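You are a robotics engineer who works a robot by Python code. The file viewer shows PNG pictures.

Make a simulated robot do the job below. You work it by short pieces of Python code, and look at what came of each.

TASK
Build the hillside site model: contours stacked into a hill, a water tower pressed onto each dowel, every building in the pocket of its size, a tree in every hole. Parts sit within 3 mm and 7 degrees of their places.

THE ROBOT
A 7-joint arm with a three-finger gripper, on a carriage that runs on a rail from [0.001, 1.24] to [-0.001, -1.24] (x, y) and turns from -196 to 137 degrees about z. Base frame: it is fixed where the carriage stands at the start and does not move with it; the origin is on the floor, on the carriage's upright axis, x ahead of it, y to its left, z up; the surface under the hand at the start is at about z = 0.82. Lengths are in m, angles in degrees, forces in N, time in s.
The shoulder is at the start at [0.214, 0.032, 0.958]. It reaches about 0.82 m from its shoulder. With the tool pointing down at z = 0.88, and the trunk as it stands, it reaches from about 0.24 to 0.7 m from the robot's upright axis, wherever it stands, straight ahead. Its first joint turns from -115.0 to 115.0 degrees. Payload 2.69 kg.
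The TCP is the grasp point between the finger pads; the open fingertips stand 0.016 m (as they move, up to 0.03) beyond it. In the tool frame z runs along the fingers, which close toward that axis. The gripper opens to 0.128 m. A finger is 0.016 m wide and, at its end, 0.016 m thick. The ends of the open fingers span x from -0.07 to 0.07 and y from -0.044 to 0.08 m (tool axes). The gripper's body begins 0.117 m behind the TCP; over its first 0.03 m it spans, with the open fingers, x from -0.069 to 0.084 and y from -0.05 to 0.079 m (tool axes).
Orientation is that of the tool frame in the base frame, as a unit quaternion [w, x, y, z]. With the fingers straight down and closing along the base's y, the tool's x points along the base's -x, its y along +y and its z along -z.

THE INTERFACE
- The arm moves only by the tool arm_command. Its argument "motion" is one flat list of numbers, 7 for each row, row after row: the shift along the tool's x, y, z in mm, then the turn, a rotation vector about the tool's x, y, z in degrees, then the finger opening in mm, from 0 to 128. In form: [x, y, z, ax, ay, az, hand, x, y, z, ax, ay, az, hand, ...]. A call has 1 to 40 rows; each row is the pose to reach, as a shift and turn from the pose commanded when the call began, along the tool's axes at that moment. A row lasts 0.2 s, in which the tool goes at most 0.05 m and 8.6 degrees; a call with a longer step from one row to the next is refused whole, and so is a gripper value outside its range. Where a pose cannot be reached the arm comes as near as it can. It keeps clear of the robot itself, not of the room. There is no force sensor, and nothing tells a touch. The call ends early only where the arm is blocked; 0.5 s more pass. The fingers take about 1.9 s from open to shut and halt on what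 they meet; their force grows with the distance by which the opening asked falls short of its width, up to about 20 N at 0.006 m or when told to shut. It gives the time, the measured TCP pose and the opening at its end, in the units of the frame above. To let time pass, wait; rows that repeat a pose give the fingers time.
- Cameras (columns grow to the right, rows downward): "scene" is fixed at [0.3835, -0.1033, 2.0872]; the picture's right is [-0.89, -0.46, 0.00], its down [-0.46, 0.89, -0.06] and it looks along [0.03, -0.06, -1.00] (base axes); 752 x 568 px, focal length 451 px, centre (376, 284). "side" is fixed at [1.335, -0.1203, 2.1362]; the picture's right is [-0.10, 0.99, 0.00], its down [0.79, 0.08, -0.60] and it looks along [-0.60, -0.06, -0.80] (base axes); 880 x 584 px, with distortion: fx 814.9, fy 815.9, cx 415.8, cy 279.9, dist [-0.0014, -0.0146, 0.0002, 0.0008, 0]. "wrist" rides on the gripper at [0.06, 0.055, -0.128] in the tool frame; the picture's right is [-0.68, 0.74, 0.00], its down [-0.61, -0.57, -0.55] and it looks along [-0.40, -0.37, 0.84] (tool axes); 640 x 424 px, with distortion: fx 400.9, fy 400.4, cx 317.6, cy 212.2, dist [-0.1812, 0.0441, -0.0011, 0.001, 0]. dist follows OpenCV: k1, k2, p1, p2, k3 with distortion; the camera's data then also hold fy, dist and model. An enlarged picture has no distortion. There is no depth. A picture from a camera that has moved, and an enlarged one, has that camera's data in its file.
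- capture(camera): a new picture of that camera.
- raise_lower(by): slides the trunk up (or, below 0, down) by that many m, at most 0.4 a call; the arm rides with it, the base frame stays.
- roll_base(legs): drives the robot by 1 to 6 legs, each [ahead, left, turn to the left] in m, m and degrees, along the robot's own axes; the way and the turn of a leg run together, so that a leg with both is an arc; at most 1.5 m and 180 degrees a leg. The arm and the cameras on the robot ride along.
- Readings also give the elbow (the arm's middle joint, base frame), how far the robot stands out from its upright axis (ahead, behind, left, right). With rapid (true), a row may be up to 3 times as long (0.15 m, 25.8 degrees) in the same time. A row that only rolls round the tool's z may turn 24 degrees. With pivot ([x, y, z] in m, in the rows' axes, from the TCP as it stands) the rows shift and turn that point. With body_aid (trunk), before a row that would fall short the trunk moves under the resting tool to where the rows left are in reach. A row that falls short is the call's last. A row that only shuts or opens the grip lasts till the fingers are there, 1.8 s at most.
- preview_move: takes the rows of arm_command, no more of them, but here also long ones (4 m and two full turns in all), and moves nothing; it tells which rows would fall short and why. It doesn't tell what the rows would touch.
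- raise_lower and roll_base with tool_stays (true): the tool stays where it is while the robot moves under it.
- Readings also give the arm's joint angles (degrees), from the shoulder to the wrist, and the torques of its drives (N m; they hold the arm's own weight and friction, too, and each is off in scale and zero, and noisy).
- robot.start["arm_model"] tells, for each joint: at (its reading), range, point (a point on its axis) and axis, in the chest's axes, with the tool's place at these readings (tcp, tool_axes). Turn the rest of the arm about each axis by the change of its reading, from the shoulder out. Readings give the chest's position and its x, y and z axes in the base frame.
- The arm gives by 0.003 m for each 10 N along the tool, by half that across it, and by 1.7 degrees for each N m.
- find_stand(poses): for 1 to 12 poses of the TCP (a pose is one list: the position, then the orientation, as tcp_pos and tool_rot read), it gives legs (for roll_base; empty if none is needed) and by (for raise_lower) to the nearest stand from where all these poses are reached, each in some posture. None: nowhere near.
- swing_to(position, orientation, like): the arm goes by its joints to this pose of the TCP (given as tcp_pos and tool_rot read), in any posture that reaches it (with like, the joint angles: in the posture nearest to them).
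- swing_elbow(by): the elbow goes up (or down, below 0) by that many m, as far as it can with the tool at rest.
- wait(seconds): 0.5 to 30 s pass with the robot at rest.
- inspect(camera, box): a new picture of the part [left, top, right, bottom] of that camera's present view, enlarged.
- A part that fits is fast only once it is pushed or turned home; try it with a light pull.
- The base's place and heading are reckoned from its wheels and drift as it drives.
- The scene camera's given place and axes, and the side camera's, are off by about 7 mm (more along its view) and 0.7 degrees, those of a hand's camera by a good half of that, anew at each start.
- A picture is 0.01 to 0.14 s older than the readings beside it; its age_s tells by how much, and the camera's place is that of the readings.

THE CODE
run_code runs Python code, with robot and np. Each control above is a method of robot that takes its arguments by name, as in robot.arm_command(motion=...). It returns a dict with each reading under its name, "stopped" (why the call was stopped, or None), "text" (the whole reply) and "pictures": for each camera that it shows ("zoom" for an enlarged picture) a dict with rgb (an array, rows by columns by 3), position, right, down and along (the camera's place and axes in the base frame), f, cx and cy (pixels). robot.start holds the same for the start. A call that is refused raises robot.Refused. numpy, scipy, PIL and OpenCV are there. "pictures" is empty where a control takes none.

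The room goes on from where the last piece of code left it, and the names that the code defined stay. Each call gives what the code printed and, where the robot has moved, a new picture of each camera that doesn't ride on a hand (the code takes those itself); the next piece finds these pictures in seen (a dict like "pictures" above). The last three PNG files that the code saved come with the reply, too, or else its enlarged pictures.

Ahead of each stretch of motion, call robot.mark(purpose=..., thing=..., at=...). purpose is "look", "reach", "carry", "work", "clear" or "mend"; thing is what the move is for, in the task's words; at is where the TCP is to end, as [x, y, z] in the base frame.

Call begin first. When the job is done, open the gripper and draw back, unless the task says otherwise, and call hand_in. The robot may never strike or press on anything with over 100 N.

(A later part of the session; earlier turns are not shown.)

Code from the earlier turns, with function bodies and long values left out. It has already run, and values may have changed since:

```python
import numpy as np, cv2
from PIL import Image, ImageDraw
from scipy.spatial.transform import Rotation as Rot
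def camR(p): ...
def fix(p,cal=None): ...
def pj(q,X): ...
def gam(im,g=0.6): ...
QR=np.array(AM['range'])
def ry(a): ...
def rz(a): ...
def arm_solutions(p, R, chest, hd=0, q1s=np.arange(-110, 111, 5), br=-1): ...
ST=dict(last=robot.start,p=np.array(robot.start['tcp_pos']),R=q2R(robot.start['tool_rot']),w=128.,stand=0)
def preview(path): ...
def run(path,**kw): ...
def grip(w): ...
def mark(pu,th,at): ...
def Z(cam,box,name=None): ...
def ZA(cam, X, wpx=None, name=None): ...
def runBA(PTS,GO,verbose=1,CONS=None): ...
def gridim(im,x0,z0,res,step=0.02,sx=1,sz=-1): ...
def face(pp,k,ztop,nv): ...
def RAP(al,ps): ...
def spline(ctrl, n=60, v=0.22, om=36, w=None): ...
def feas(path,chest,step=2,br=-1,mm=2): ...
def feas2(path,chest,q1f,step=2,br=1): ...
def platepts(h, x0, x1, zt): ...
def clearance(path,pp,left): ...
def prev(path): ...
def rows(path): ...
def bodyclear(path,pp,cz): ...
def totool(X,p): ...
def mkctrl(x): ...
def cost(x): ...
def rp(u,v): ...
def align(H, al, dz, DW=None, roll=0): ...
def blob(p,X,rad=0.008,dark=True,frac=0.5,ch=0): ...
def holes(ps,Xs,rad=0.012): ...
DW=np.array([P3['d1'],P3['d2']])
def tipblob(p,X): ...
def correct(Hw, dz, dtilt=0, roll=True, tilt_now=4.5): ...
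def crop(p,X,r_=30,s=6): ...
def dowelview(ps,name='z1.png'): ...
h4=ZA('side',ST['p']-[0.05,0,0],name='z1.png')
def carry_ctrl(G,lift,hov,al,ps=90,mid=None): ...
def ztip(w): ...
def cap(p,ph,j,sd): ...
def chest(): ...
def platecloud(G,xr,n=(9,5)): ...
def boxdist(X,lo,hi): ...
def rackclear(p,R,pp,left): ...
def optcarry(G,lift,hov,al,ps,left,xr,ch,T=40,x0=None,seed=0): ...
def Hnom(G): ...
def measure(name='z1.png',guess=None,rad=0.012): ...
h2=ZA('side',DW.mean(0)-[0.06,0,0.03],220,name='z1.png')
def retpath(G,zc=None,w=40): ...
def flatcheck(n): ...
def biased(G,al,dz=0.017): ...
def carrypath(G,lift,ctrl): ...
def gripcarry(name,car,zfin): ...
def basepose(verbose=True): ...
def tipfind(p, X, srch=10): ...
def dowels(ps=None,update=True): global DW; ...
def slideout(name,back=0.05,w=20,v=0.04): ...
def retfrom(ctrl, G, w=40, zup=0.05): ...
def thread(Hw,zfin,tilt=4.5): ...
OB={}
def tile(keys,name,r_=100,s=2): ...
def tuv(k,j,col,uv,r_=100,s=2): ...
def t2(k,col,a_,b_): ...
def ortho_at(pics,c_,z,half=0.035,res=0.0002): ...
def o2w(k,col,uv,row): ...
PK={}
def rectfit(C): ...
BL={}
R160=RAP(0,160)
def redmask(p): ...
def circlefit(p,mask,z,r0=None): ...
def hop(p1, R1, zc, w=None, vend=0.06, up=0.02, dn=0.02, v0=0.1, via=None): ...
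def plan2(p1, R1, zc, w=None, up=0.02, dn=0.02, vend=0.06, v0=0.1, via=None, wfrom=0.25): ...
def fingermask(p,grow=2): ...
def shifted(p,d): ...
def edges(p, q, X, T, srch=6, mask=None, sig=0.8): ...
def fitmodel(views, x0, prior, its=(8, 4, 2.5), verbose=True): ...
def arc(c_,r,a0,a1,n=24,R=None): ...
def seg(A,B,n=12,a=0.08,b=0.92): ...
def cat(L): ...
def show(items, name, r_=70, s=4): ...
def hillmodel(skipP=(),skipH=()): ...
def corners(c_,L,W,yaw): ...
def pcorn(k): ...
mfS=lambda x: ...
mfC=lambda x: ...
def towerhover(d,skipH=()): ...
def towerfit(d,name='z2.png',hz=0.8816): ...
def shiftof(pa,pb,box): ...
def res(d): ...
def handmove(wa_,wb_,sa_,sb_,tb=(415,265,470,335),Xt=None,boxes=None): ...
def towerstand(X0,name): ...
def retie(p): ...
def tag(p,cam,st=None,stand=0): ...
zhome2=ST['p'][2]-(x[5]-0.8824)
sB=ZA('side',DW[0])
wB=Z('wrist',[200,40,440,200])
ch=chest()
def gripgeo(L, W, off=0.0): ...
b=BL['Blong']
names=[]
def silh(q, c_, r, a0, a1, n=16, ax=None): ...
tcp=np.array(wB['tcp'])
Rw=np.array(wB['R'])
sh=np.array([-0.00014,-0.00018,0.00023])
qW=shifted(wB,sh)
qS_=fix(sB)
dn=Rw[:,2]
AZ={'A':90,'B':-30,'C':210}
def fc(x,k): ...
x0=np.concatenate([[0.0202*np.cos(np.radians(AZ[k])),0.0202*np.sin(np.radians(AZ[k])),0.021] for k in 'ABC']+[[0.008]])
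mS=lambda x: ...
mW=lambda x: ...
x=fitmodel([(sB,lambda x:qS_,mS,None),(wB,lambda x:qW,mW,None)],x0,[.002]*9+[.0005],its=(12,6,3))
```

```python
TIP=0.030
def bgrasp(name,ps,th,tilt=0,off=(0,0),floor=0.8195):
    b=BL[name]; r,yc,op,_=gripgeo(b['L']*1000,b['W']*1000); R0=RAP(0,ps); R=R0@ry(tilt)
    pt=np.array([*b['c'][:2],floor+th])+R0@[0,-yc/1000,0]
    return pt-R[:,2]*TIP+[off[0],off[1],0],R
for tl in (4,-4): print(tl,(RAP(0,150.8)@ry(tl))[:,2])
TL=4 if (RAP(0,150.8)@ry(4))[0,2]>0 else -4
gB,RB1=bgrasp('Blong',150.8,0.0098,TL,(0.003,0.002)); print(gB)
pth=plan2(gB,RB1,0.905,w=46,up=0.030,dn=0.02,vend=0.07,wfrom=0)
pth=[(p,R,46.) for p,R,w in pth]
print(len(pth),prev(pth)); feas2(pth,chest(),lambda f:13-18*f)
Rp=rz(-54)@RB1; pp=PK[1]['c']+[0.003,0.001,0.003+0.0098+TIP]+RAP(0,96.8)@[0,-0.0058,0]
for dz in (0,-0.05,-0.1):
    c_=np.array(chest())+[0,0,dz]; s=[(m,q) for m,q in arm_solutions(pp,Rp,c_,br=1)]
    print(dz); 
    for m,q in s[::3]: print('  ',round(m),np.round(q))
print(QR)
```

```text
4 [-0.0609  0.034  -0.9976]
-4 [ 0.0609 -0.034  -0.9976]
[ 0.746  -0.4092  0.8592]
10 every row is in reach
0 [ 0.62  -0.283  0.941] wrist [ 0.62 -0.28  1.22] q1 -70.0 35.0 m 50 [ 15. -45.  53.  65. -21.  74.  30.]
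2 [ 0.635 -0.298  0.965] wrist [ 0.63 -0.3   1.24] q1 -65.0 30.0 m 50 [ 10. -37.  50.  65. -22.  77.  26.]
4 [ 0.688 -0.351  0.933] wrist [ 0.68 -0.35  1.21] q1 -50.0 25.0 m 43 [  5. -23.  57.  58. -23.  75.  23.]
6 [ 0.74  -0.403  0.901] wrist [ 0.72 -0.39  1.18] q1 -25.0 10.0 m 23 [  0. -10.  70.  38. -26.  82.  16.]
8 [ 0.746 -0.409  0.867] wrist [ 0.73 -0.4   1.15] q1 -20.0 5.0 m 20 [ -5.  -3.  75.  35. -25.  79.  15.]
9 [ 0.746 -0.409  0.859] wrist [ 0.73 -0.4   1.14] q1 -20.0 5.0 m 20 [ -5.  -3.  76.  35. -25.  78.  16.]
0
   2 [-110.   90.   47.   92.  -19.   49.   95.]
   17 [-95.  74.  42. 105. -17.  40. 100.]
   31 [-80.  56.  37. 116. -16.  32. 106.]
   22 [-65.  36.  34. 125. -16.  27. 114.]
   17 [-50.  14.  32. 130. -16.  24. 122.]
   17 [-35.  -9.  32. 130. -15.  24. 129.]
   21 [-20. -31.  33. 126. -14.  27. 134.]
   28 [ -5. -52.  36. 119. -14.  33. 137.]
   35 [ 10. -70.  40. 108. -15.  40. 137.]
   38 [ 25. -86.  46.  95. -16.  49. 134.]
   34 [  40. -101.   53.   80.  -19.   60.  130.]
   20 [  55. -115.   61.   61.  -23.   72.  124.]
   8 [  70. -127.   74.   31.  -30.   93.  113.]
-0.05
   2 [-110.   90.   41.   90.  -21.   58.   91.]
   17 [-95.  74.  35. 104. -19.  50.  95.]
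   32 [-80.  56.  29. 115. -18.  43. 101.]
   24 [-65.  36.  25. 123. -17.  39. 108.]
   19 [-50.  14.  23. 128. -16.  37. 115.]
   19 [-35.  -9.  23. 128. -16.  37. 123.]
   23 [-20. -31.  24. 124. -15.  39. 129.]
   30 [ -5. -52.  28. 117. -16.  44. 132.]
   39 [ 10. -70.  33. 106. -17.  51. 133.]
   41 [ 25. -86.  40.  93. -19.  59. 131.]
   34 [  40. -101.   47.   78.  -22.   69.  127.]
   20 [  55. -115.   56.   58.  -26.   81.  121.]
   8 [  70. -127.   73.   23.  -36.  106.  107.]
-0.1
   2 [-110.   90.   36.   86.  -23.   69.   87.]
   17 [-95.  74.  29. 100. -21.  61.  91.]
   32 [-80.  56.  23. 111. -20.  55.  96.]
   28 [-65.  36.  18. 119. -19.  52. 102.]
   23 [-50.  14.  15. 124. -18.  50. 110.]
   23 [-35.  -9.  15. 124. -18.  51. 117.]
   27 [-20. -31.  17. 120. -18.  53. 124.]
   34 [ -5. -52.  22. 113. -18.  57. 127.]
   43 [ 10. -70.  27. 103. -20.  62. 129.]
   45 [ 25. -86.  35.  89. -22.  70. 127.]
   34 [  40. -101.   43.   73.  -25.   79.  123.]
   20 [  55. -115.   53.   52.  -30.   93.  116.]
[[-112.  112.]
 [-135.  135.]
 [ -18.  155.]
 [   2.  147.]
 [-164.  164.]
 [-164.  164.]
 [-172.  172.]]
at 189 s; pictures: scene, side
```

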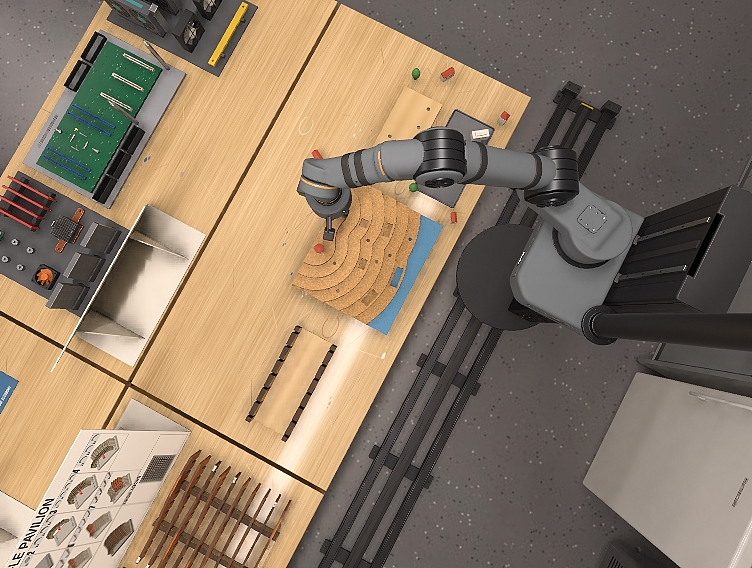

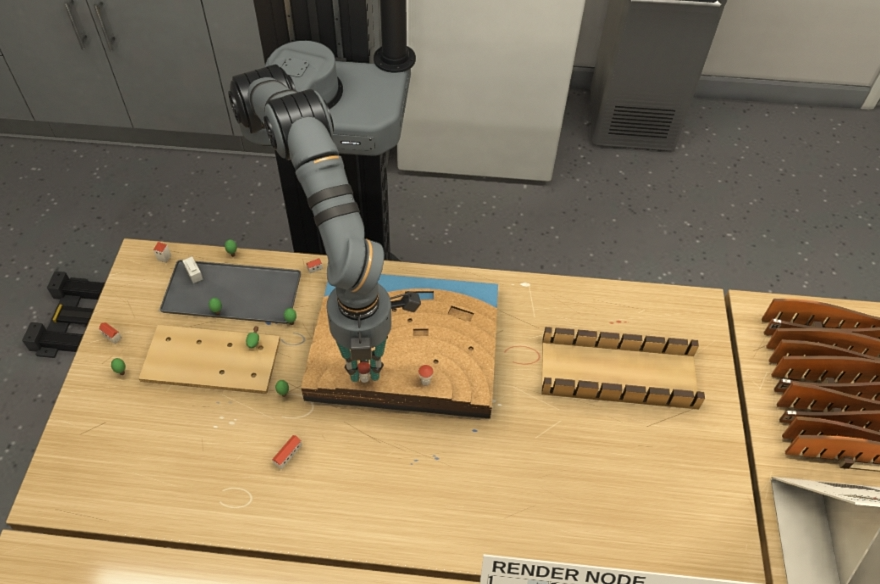

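```python
mark('clear','water tower on the near dowel',[0.619,-0.284,0.968])
run([(np.array([0.6194,-0.2836,zhome2+0.0008]),R160,0)])
grip(46)
mark('reach','long building',gB)
pth=plan2(gB,RB1,0.905,w=46,up=0.036,dn=0.02,vend=0.06,wfrom=0)
r=run(pth)
kW=Z('wrist',[130,0,510,252]); kS=ZA('side',BL['Blong']['c'])
Image.fromarray(np.hstack([gam(np.asarray(kS['rgb']).astype(np.uint8)[:,:],0.8),cv2.resize(gam(np.asarray(kW['rgb']).astype(np.uint8),0.8),(880,580))])).save('z2.png')
towerstand(np.array([*DW[0][:2],0.8817]),'z1.png')
```

```text
t 189.4 stopped None tcp [ 0.6184 -0.2848  0.9321] err mm [-1.  -1.2 -0.1] deg [-0.25 -0.07  0.08] w 0.0243 
  q [13.6, -43.5, 52.7, 67.3, -19.7, 70.6, 30.6] tq [-1.75, -0.94, -16.81, -5.67, 0.78, 0.02, 0.06] chest [-0.0009, -0.4811, 1.1526]
t 190.3 stopped None tcp [ 0.617  -0.2839  0.9317] err mm [-2.4 -0.3 -0.5] deg [-0.13 -0.09  0.08] w 0.0453 
  q [13.7, -43.8, 52.6, 67.6, -19.6, 70.3, 30.8] tq [0.02, 0.37, -16.65, -5.5, 0.08, 0.1, -0.02] chest [-0.001, -0.4808, 1.1526]
t 193.0 stopped None tcp [ 0.7443 -0.4114  0.8593] err mm [-1.7 -2.2  0.1] deg [ 0.14  0.17 -0.12] w 0.0453 
  q [2.4, -12.0, 77.0, 32.4, -25.4, 80.0, 17.0] tq [0.26, -0.33, -19.27, -5.42, 0.03, -0.17, 0.08] chest [-0.0011, -0.4808, 1.1526]
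fit: points [52, 36] median px 0.16
rim - seated rim [-0.1413 -0.0386  1.8749] foot xy [ 0.0672 -0.2455]
at 193 s; pictures: scene, side, z2.png, z1.png
```

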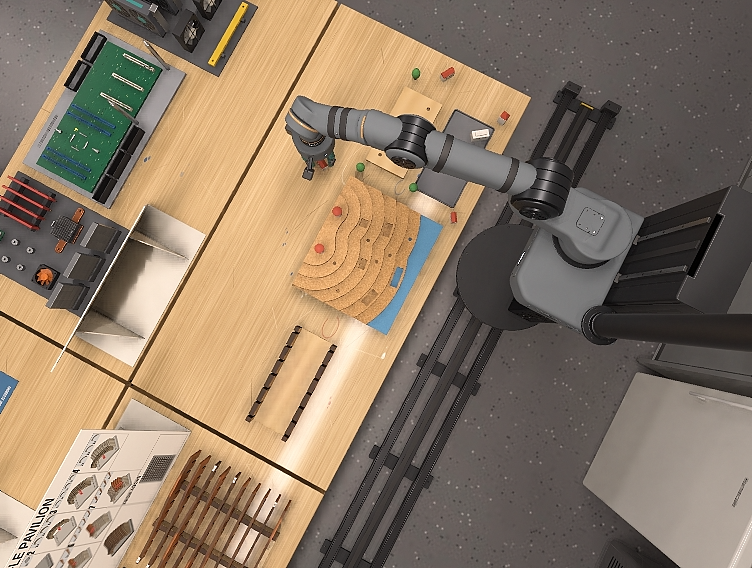

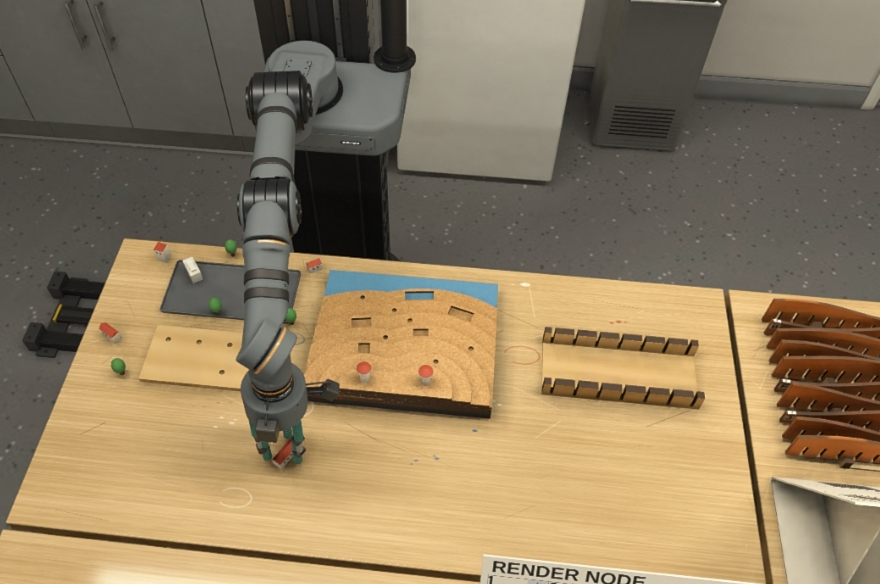

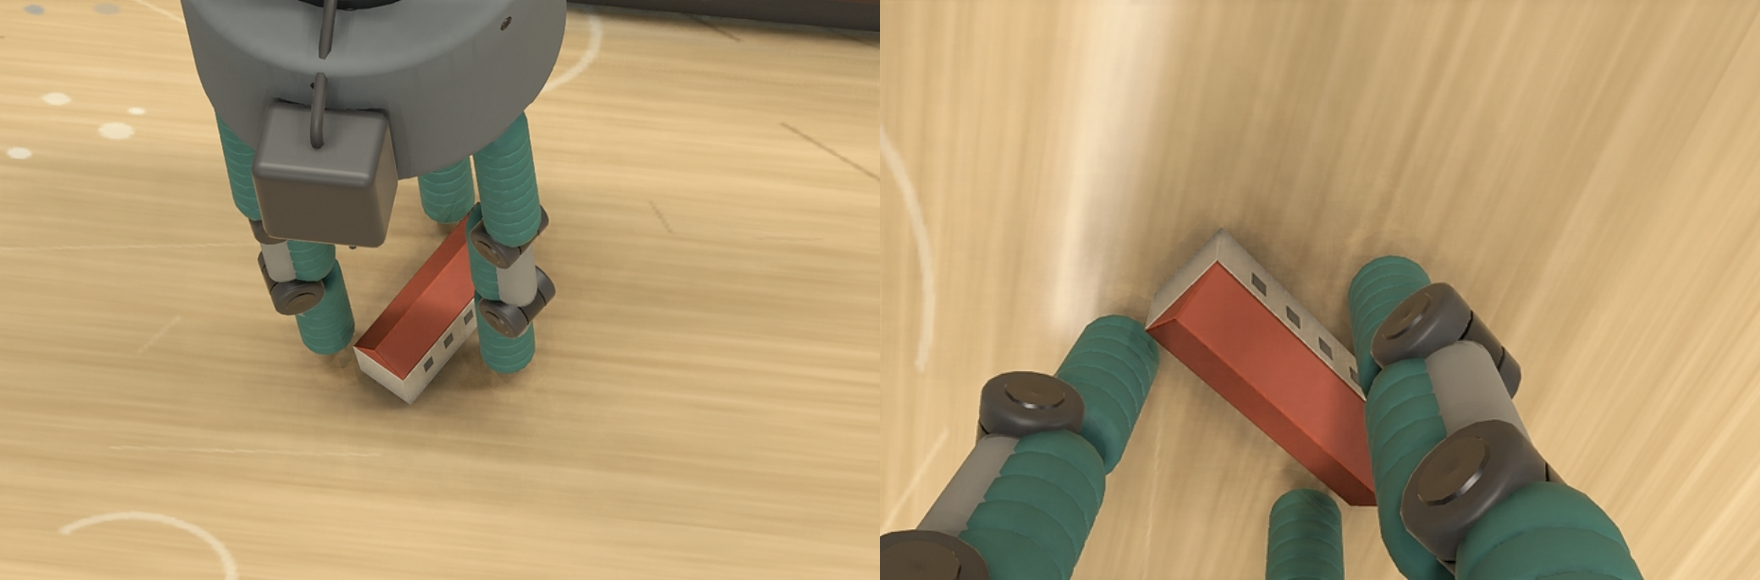

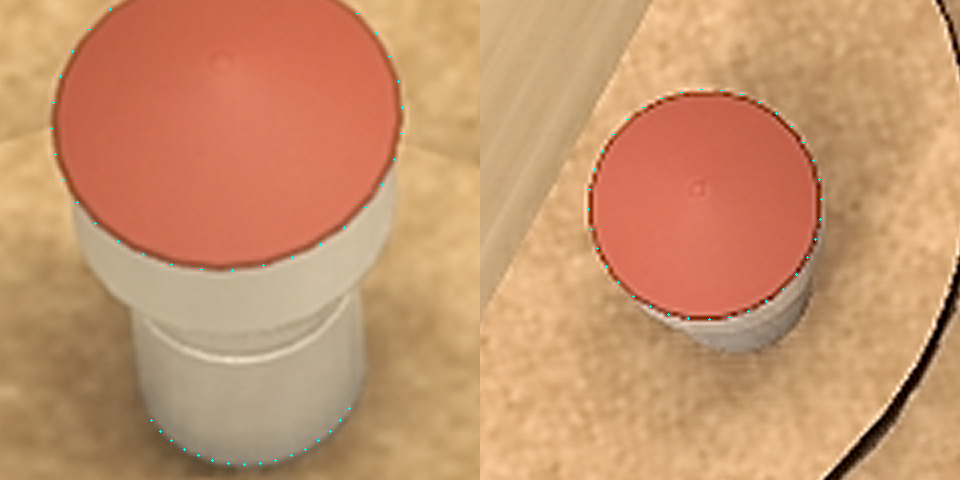

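```python
src9='''
def bverts(L,W,he,hr,kind):
    l,w=L/2,W/2
    V=[[-l,-w,0],[l,-w,0],[l,w,0],[-l,w,0],[-l,-w,he],[l,-w,he],[l,w,he],[-l,w,he]]
    if kind=='gable':
        V+=[[-l,0,hr],[l,0,hr]]; Fc=[[0,3,2,1],[0,1,5,4],[2,3,7,6],[1,2,6,9,5],[3,0,4,8,7],[4,5,9,8],[6,7,8,9]]; ex=[(5,6),(7,4)]
    elif kind=='pyr':
        V+=[[0,0,hr]]; Fc=[[0,3,2,1],[0,1,5,4],[2,3,7,6],[1,2,6,5],[3,0,4,7],[4,5,8],[5,6,8],[6,7,8],[7,4,8]]; ex=[]
    else: Fc=[[0,3,2,1],[0,1,5,4],[2,3,7,6],[1,2,6,5],[3,0,4,7],[4,5,6,7]]; ex=[]
    return np.array(V,float),Fc,ex
def bedges(dim,kind,c_,R,campos,skipbottom=False):
    V,Fc,ex=bverts(*dim,kind); Vw=V@R.T+c_; E={}
    for f in Fc:
        n=np.cross(Vw[f[1]]-Vw[f[0]],Vw[f[2]]-Vw[f[1]]); n/=np.linalg.norm(n); d=campos-Vw[f[0]]; vis=n@d/np.linalg.norm(d)>0.04
        for i in range(len(f)):
            k=tuple(sorted((f[i],f[(i+1)%len(f)]))); E[k]=E.get(k,False) or vis
        for e in ex:
            if vis and e[0] in f and e[1] in f and len(f)==5: E[tuple(sorted(e))]=True
    return [k for k,v in E.items() if v and not (skipbottom and k[1]<4)]
def bpts(dim,kind,c_,R,Es,ns):
    V=bverts(*dim,kind)[0]@R.T+c_
    return cat([seg(V[a],V[b],n,0.12,0.88) for (a,b),n in zip(Es,ns)])
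def fingercaps(tcp,R,w):
    rf=w/2+0.008; out=[]
    for az in (90,-30,210):
        u=np.array([np.cos(np.radians(az)),np.sin(np.radians(az)),0]); t=np.array([-u[1],u[0],0]); z=np.array([0,0,1.])
        for A,B,r in ((rf*u+0.024*z,rf*u-0.010*z,0.0092),((rf+0.005)*u-0.010*z+0.006*t,(rf+0.005)*u-0.010*z-0.006*t,0.0105),((rf+0.001)*u-0.012*z,(rf+0.004)*u-0.045*z,0.0115),((rf+0.009)*u-0.045*z+0.006*t,(rf+0.009)*u-0.045*z-0.006*t,0.011),((rf+0.004)*u-0.045*z,0.04*u-0.11*z,0.011)):
            out.append((tcp+R@A,tcp+R@B,r))
    return out
def hidden(X,cam,caps):
    h=np.zeros(len(X),bool); d=cam-X; Ld=np.linalg.norm(d,axis=1); d=d/Ld[:,None]
    for A,B,r in caps:
        for s in np.linspace(0,1,max(2,int(np.linalg.norm(B-A)/0.003)+1)):
            c_=A+s*(B-A); t=((c_-X)*d).sum(1); h|=(t>0)&(t<Ld)&(np.linalg.norm(X+t[:,None]*d-c_,axis=1)<r)
    return h
def bodycaps(tcp,R): return [(tcp+R@[0,0,-0.125],tcp+R@[0,0,-0.2],0.05),(tcp+R@[-0.065,0.0,-0.135],tcp+R@[-0.065,0.0,-0.15],0.025)]
BD={'Blong':([0.0557,0.0187,0.0177,0.0265],'gable'),'Bwhite':([0.0461,0.0209,0.0259,0.0259],'flat'),'Btall':([0.0208,0.0207,0.0362,0.0465],'pyr'),'Bmed':([0.0366,0.0176,0.0219,0.0305],'gable'),'Bsmall':([0.028,0.0157,0.0178,0.0261],'gable')}
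def bfit(name,kW,kS,c0,R0,sh0=(0,0,0),pr_pos=(.002,.002,.002),pr_rot=(.03,.03,.03),pr_sh=(.002,.002,.001),hill=None,pr_dim=1e-6,out='z2.png',its=(14,7,3),skipbottom=False,zoomr=(110,170),pr_cr=1e-6):
    dim0,kind=BD[name]; tcp=np.array(kW['tcp']); Rt=np.array(kW['R'])
    def cw(x):
        q=fix(kW); Q=Rot.from_rotvec(x[13:16]).as_matrix()
        if np.abs(x[13:16]).max()>1e-7:
            for k in ('right','down','along'): q[k]=Q@q[k]
            q['position']=tcp+Q@(q['position']-tcp); q.pop('_R',None)
        q['position']=q['position']+x[:3]; return q
    qS=fix(kS) if kS is not None else None
    pose=lambda x:(x[3:6],Rot.from_rotvec(x[6:9]).as_matrix()@R0)
    x0=np.array([*sh0,*c0,0,0,0,*dim0,0,0,0],float); caps=fingercaps(tcp+np.array(sh0),Rt,kW['w']); views=[]; items=[]
    for p,cf in ((kS,lambda x:qS),(kW,cw)):
        if p is None: continue
        cp=cf(x0)['position']; Es=bedges(dim0,kind,np.array(c0),R0,cp,skipbottom); V=bverts(*dim0,kind)[0]; ns=[max(3,int(np.linalg.norm(V[a]-V[b])/0.0016)) for a,b in Es]
        cc=caps+(bodycaps(tcp,Rt) if p is kS else [])
        keep=~hidden(bpts(dim0,kind,np.array(c0),R0,Es,ns)[0],cp,cc)
        mf=(lambda Es,ns,keep:lambda x:tuple(a[keep] for a in bpts(x[9:13],kind,*pose(x),Es,ns)))(Es,ns,keep)
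        mk=fingermask(p); views.append((p,cf,mf,mk)); it=[mf]
        if hill is not None and p is kW:
            l=dim0[0]/2-dim0[1]/2; bc=[(np.array(c0)+R0@[-l-0.003,0,z_],np.array(c0)+R0@[l+0.003,0,z_],dim0[1]*0.56) for z_ in np.linspace(dim0[1]/2,dim0[3]-dim0[1]/2,3)]
            kh=~hidden(hill[0],cp,cc+bc); hm=(hill[0][kh],hill[1][kh]); views.append((p,cf,lambda x:hm,mk)); it.append(lambda x:hm)
        items.append((p,cf,it))
    x=fitmodel(views,x0,[*pr_sh,*pr_pos,*pr_rot,*[pr_dim]*4,*[pr_cr]*3],its=its)
    c_,R=pose(x); show([(p,cf(x),c_+R@[0,0,0.008],[m(x)[0] for m in it]) for p,cf,it in items],out,zoomr if kS is not None else zoomr[1:],3)
    Q=Rot.from_rotvec(x[13:16]).as_matrix(); Rh=Q@Rt
    o=dict(x=x,c=c_,R=R,sh=x[:3],dim=x[9:13],hc=Rh.T@(c_-x[:3]-tcp),hR=Rh.T@R,Rh=Rh,tcp=tcp+x[:3])
    print('cam shift',np.round(x[:3]*1000,2),'cam rot',np.round(np.degrees(x[13:16]),2),'c',np.round(c_*1000,2),'yaw',round(np.degrees(np.arctan2(R[1,0],R[0,0])),2),'up',np.round(np.degrees(R[:2,2]),2),'dim',np.round(x[9:13]*1000,2))
    print('in hand',np.round(o['hc']*1000,2),'hand true - cmd',np.round((o['tcp']-ST['p'])*1000,2))
    return o
'''
exec(src9)
b=BL['Blong']; o=bfit('Blong',kW,kS,[*b['c'][:2],0.8195],rz(b['yaw']),sh0=(-0.001,0,0),pr_pos=(.001,.001,.0003),pr_rot=(1e-4,1e-4,.02),pr_dim=0.0005)
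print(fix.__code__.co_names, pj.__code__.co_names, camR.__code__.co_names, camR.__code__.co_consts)
```

```text
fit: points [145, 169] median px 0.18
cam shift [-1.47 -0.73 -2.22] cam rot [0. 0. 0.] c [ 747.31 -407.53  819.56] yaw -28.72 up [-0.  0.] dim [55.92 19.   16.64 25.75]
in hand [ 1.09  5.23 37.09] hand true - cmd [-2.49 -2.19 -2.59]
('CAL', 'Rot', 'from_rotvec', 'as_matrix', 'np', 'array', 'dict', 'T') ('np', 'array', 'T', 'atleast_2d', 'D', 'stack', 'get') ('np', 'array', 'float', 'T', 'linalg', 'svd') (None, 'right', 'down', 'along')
at 193 s; pictures: z2.png
```

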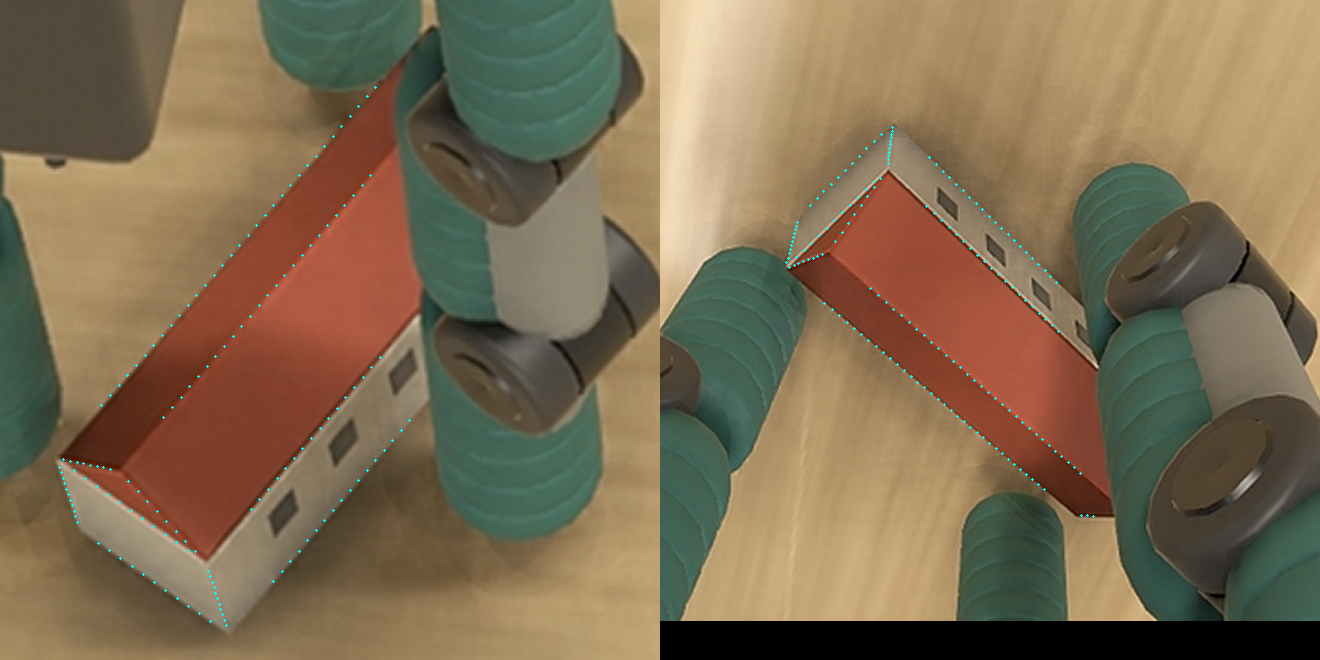

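```python
kz=Z('wrist',[235,85,345,158]); Image.fromarray(cv2.resize(gam(np.asarray(kz['rgb']).astype(np.uint8),1.2),None,fx=2,fy=2,interpolation=cv2.INTER_CUBIC)).save('z1.png')
def handfit(kW,kS,sh0=(0,0,0),ks='AC',out='z3.png'):
    tcp=np.array(kW['tcp']); Rw=np.array(kW['R']); dn=Rw[:,2]; qS=fix(kS); rf=kW['w']/2+0.008
    fc=lambda x,k:tcp+x[:3]+Rw@np.array([(rf+x[4])*np.cos(np.radians(AZ[k]))+x[5],(rf+x[4])*np.sin(np.radians(AZ[k]))+x[6],x[3]])
    mS=lambda x:cat([silh(qS,fc(x,k),0.008,-80,80,20,dn) for k in ks]); cw=lambda x:shifted(kW,x[:3])
    mW=lambda x:cat([silh(cw(x),fc(x,k),0.008,-75,75,20,dn) for k in 'ABC'])
    x=fitmodel([(kS,lambda x:qS,mS,None),(kW,cw,mW,None)],[*sh0,0.024,0,0,0],[.003,.003,.003,.002,.001,.001,.001],its=(14,7,3))
    show([(kS,qS,tcp+dn*0.02,[mS(x)[0]]),(kW,cw(x),tcp+dn*0.015,[mW(x)[0]])],out,(150,220),2); print('hand shift',x[:3]*1000,'tip centre z, dr, dx, dy',x[3:]*1000); return x
x=handfit(kW,kS,(-0.001,-0.0007,-0.001))
x=handfit(wB,sB,(0,0,0),out='z2.png')
```

```text
fit: points [40, 60] median px 0.16
hand shift [-0.5655 -0.407  -0.5359] tip centre z, dr, dx, dy [25.0574  0.1522 -0.0162 -0.1258]
fit: points [40, 42] median px 0.24
hand shift [ 0.1481 -0.5473  0.2633] tip centre z, dr, dx, dy [24.6564  0.1033 -0.117  -0.1726]
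at 193 s; pictures: z1.png, z3.png, z2.png
```

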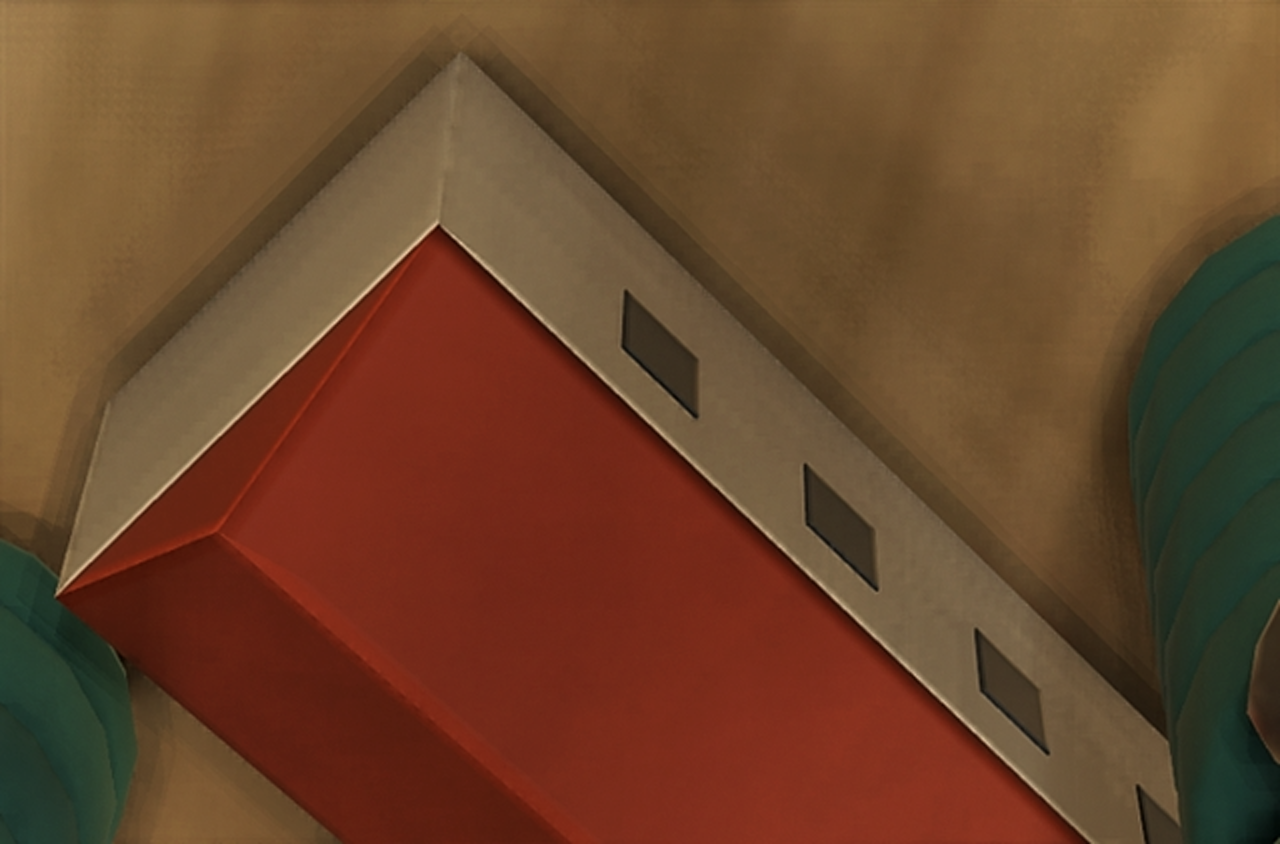

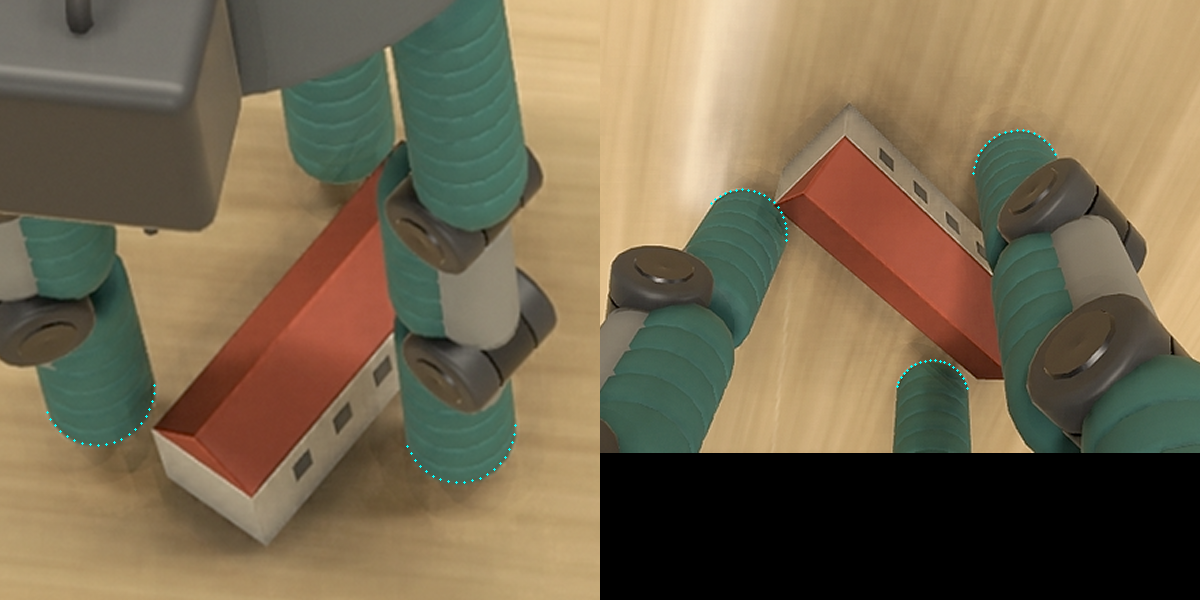

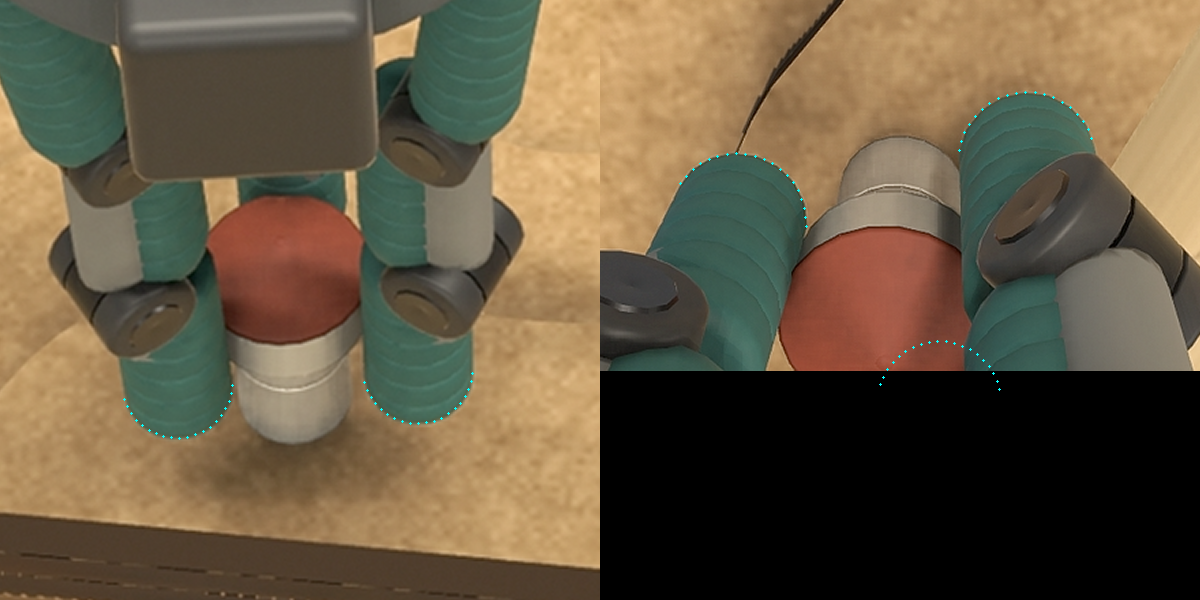

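```python
o=bfit('Blong',kW,kS,[*b['c'][:2],0.8205],rz(-28.8),sh0=(-0.00057,-0.0004,-0.0005),pr_sh=(1e-4,1e-4,1e-4),pr_pos=(.002,.002,.003),pr_rot=(1e-4,1e-4,.02),pr_dim=0.002)
o=bfit('Blong',kW,kS,[*b['c'][:2],0.8205],rz(-28.8),sh0=(-0.00057,-0.0004,-0.0005),pr_sh=(2e-3,2e-3,2e-3),pr_pos=(.002,.002,.003),pr_rot=(1e-4,1e-4,.02),pr_dim=0.002)
print(OB.keys())
```

```text
fit: points [144, 168] median px 0.2
cam shift [-0.58 -0.41 -0.5 ] cam rot [0. 0. 0.] c [ 748.19 -407.09  821.63] yaw -28.72 up [-0.  0.] dim [55.87 18.98 16.54 25.64]
in hand [ 1.15  5.33 36.74] hand true - cmd [-1.6  -1.87 -0.86]
fit: points [144, 169] median px 0.19
cam shift [-0.8  -0.46 -0.87] cam rot [0. 0. 0.] c [ 747.98 -407.19  821.17] yaw -28.73 up [-0.  0.] dim [55.9  18.99 16.54 25.64]
in hand [ 1.12  5.29 36.84] hand true - cmd [-1.82 -1.92 -1.23]
dict_keys(['T1', 'T2', 'Blong', 'Bwhite', 'Btall', 'Bmed', 'Bsmall', 'tr1', 'tr2', 'tr3', 'tr4', 'tr5', 'tr6'])
at 193 s; pictures: z2.png
```

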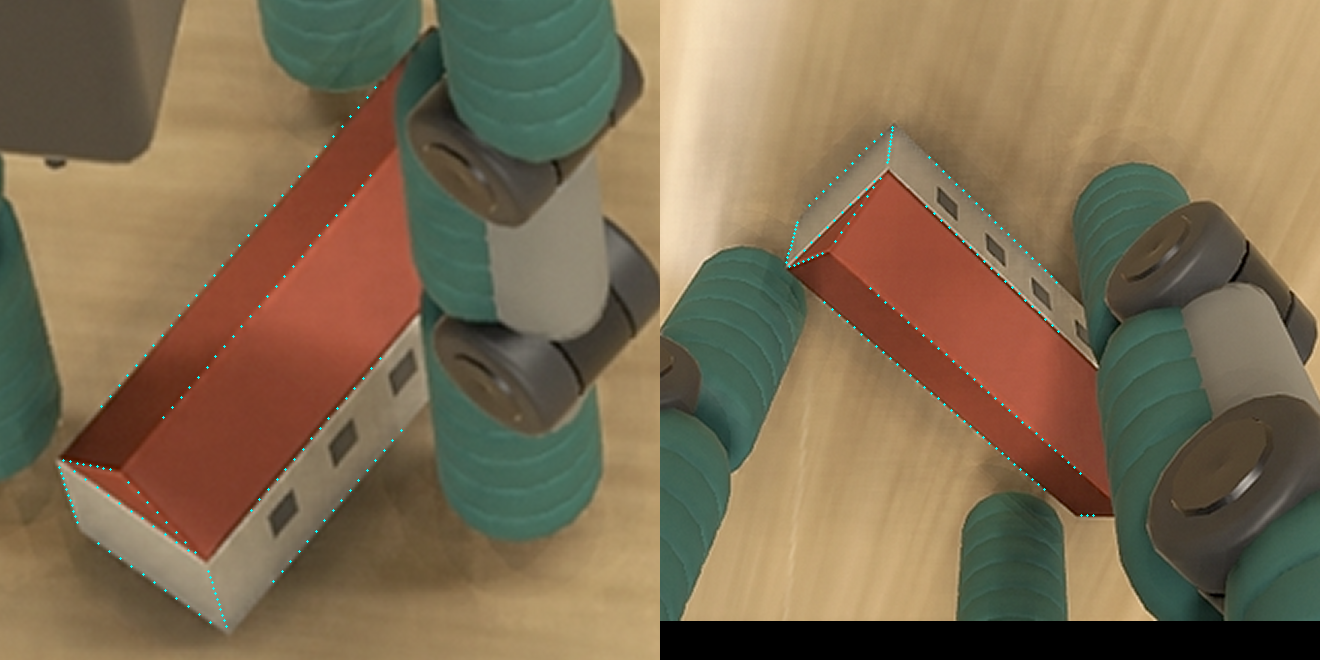

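```python
BD['Blong']=([0.0559,0.019,0.01654,0.02564],'gable'); CH=0.0015
p_=ST['p']+[0,0,0.001]; r=run([(p_,ST['R'],36),(p_,ST['R'],0)])
kW=Z('wrist',[150,20,490,245]); kS=ZA('side',BL['Blong']['c'])
o1=bfit('Blong',kW,kS,o['c'],o['R'],sh0=(0,0,0),pr_sh=(1e-3,1e-3,1e-3),pr_pos=(.002,.002,.001),pr_rot=(.02,.02,.02))
```

```text
t 193.7 stopped None tcp [ 0.7434 -0.4098  0.8613] err mm [-2.6 -0.6  1.1] deg [ 0.14  0.17 -0.12] w 0.0306 
  q [2.5, -12.1, 76.8, 32.5, -25.4, 80.0, 17.0] tq [-0.45, 0.2, -19.0, -5.64, -0.07, -0.06, 0.02] chest [-0.001, -0.4808, 1.1526]
fit: points [119, 129] median px 0.21
cam shift [-0.12 -0.79 -0.89] cam rot [0. 0. 0.] c [ 748.41 -407.17  822.13] yaw -29.14 up [-0.04  0.24] dim [55.9  19.   16.54 25.64]
in hand [ 0.87  5.62 37.48] hand true - cmd [-1.81 -2.09 -0.65]
at 194 s; pictures: scene, side, z2.png
```

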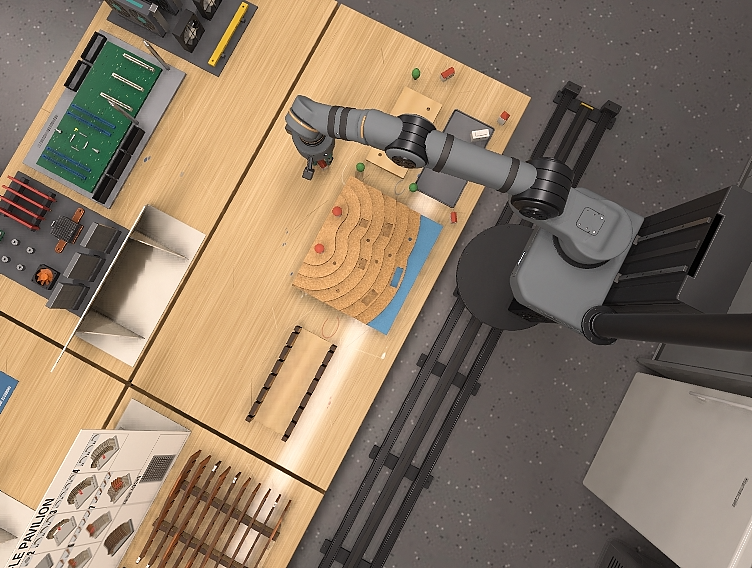

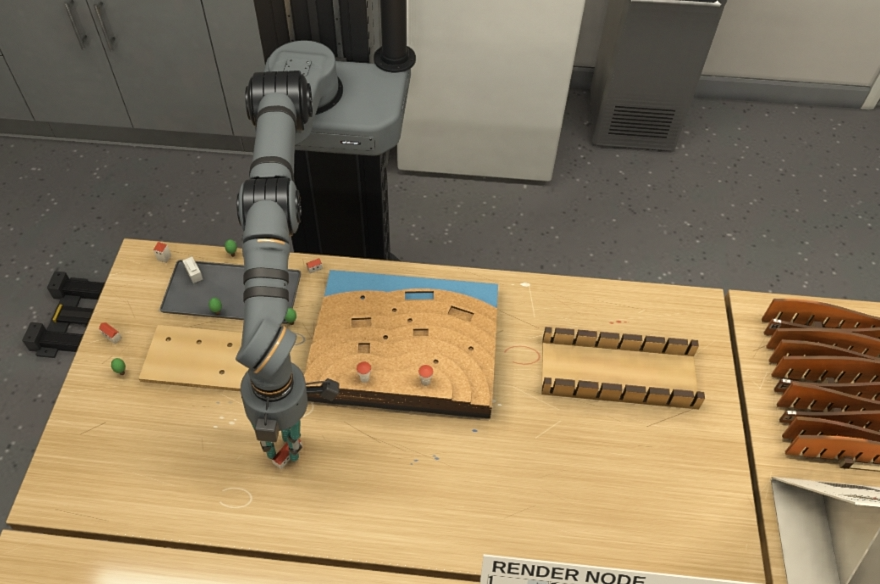

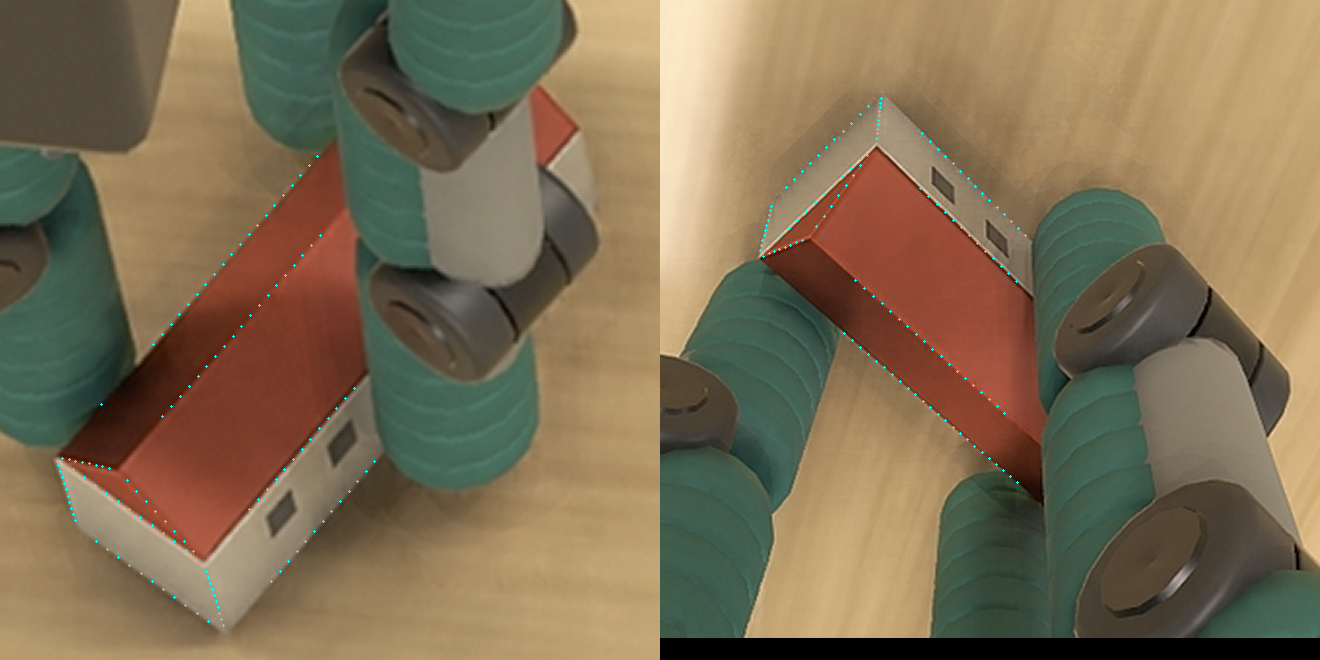

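```python
def bplace(o,k,h,off,flip=None):
    # tool pose that has the wall's lower edge h above the rim of pocket k
    yb=np.degrees(np.arctan2(o['R'][1,0],o['R'][0,0])); yp=PK[k]['yaw']+(flip if flip is not None else 0)
    Rb=rz(yp); Rt=Rb@o['hR'].T; p=PK[k]['c']+[0,0,h]-Rt@o['hc']+np.array(off)
    return p,Rt
hp1,hR1=bplace(o1,1,0.0045,(0.002,0.001,0.0005),-180); print(hp1,hR1)
pth=plan2(hp1,hR1,0.985,up=0.015,dn=0.02,vend=0.05)
t_=prev(pth); print(len(pth),t_); print(np.round([p for p,R,w in pth],3))
if 'every row is in reach' in t_:
    mark('carry','long building',hp1-[0,0,0.006]); r=run(pth)
    kW=Z('wrist',[150,0,490,225]); kS=ZA('side',PK[1]['c']+[0,0,0.01])
    tcp=np.array(kW['tcp']); Rt=np.array(kW['R'])
    o2=bfit('Blong',kW,kS,tcp+Rt@o1['hc'],Rt@o1['hR'],pr_sh=(.002,.002,.001),pr_pos=(.002,.002,.002),pr_rot=(.01,.01,.01),hill=hillmodel(),its=(10,5,2.5))
    print('to pocket',(o2['c']-PK[1]['c'])*1000)
```

```text
[ 0.396  -0.2095  0.8879] [[-0.1136  0.9935  0.0118]
 [ 0.9915  0.1141 -0.063 ]
 [-0.0639  0.0045 -0.9979]]
17 every row is in reach
[[ 0.746 -0.409  0.869]
 [ 0.746 -0.409  0.893]
 [ 0.741 -0.406  0.932]
 [ 0.723 -0.396  0.97 ]
 [ 0.689 -0.376  0.984]
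 [ 0.651 -0.355  0.985]
 [ 0.613 -0.334  0.985]
 [ 0.576 -0.312  0.985]
 [ 0.538 -0.291  0.985]
 [ 0.501 -0.269  0.985]
 [ 0.463 -0.248  0.985]
 [ 0.426 -0.227  0.978]
 [ 0.401 -0.212  0.949]
 [ 0.396 -0.21   0.919]
 [ 0.396 -0.21   0.905]
 [ 0.396 -0.21   0.895]
 [ 0.396 -0.21   0.888]]
t 197.6 stopped None tcp [ 0.3958 -0.2097  0.8879] err mm [-0.2 -0.2 -0. ] deg [-0.09  0.14 -0.14] w 0.0306 
  q [16.4, -77.6, 42.7, 103.3, -14.8, 43.1, 136.6] tq [0.16, -0.07, -14.31, -3.69, -0.08, 0.14, 0.02] chest [-0.0009, -0.481, 1.1534]
fit: points [99, 124, 56] median px 0.25
cam shift [-1.14 -0.75 -1.16] cam rot [0. 0. 0.] c [ 400.44 -210.91  848.84] yaw -83.68 up [-0.34 -0.13] dim [55.9  19.   16.54 25.64]
in hand [ 0.98  5.52 37.68] hand true - cmd [-1.32 -0.54 -1.42]
to pocket [0.4981 0.483  3.3703]
at 198 s; pictures: scene, side, z2.png
```

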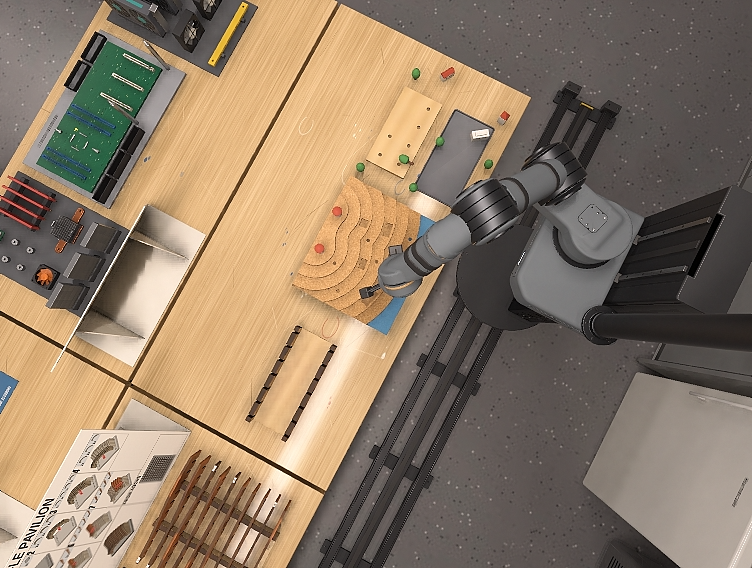

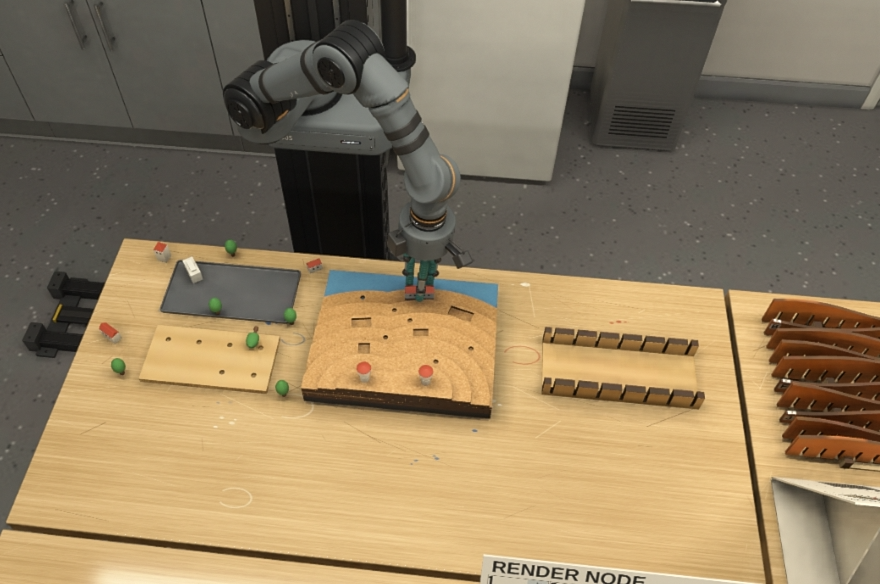

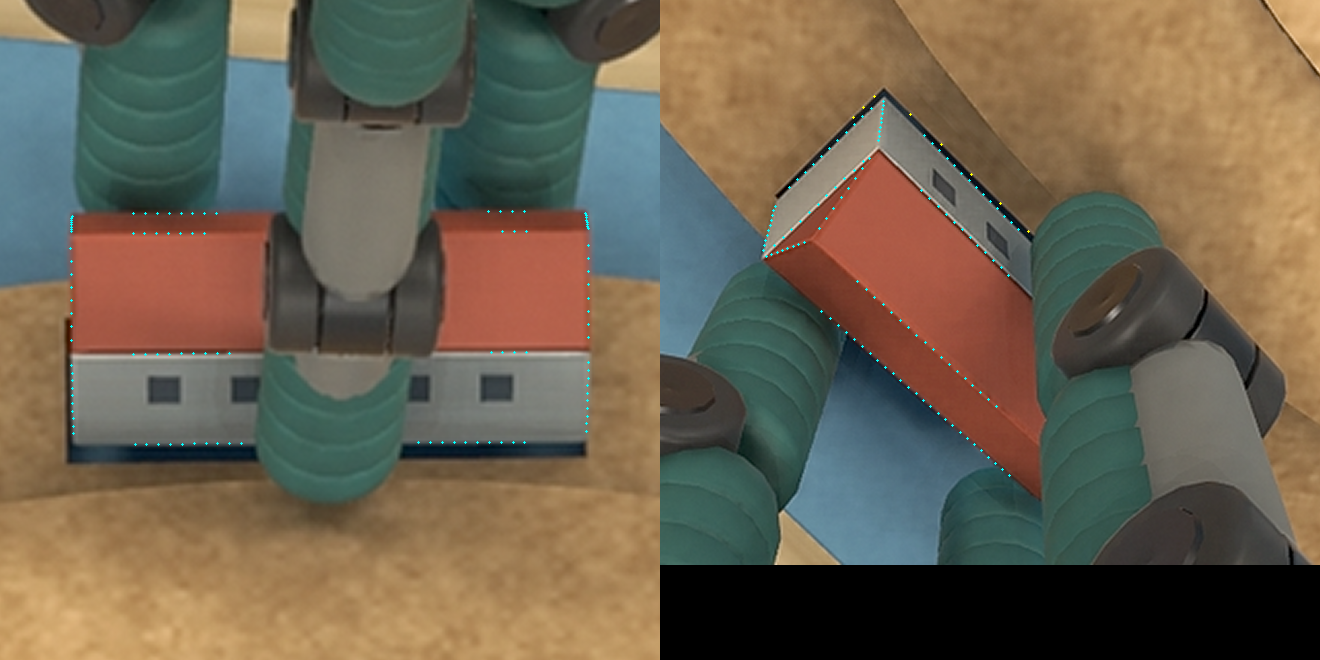

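```python
def bcorrect(o,k,h,flip):
    yb=np.degrees(np.arctan2(o['R'][1,0],o['R'][0,0])); dy=(PK[k]['yaw']+flip-yb+180)%360-180
    Q=rz(dy); Rn=Q@ST['R']; arm=o['c']-o['tcp']
    pn=ST['p']+(PK[k]['c']+[0,0,h]-o['c'])+arm-Q@arm
    return pn,Rn
pn,Rn=bcorrect(o2,1,-0.0009,-180); print(pn-ST['p'])
r=run([(pn+[0,0,0.0036],Rn,0),(pn+[0,0,0.002],Rn,0),(pn+[0,0,0.0006],Rn,0),(pn,Rn,0)])
def bcheck(name,k,o,skipbottom=False,box=(150,0,490,225)):
    kW=Z('wrist',list(box)); kS=ZA('side',PK[k]['c']+[0,0,0.01]); tcp=np.array(kW['tcp']); Rt=np.array(kW['R']); sh=ST['p']+o.get('off',np.array([-0.0015,-0.001,-0.0007]))-tcp
    n=bfit(name,kW,kS,tcp+sh+Rt@o['hc'],Rt@o['hR'],sh0=sh,pr_sh=(.002,.002,.001),pr_pos=(.002,.002,.002),pr_rot=(.01,.01,.01),hill=hillmodel(skipP=DONE+([k] if skipbottom else []),skipH=DONEH),its=(9,4,2.5),skipbottom=skipbottom)
    n['off']=n['tcp']-ST['p']; yb=np.degrees(np.arctan2(n['R'][1,0],n['R'][0,0]))
    print('to pocket',np.round((n['c']-PK[k]['c'])*1000,2),'yaw off',round((yb-PK[k]['yaw']+45)%90-45,2)); return n
DONE=[];DONEH=[]; o2['off']=np.array([-0.0013,-0.0005,-0.0014])
o3=bcheck('Blong',1,o2,True)
```

```text
[-0.0005 -0.0005 -0.0043]
t 198.8 stopped None tcp [ 0.3953 -0.21    0.8824] err mm [-0.2  0.1 -1.2] deg [-0.26  0.14 -0.11] w 0.0306 
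  q [16.5, -77.8, 43.3, 103.5, -14.7, 42.1, 136.6] tq [0.28, -0.33, -14.14, -3.51, -0.02, 0.02, 0.05] chest [-0.0008, -0.481, 1.1534]
fit: points [79, 100, 48] median px 0.25
cam shift [-0.78 -0.23  0.19] cam rot [0. 0. 0.] c [ 399.97 -211.26  844.95] yaw -83.19 up [-0.33 -0.1 ] dim [55.9  19.   16.54 25.64]
in hand [ 0.99  5.6  37.46] hand true - cmd [-1.36 -0.4  -1.25]
to pocket [ 0.02  0.13 -0.53] yaw off 0.05
at 199 s; pictures: scene, side, z2.png
```

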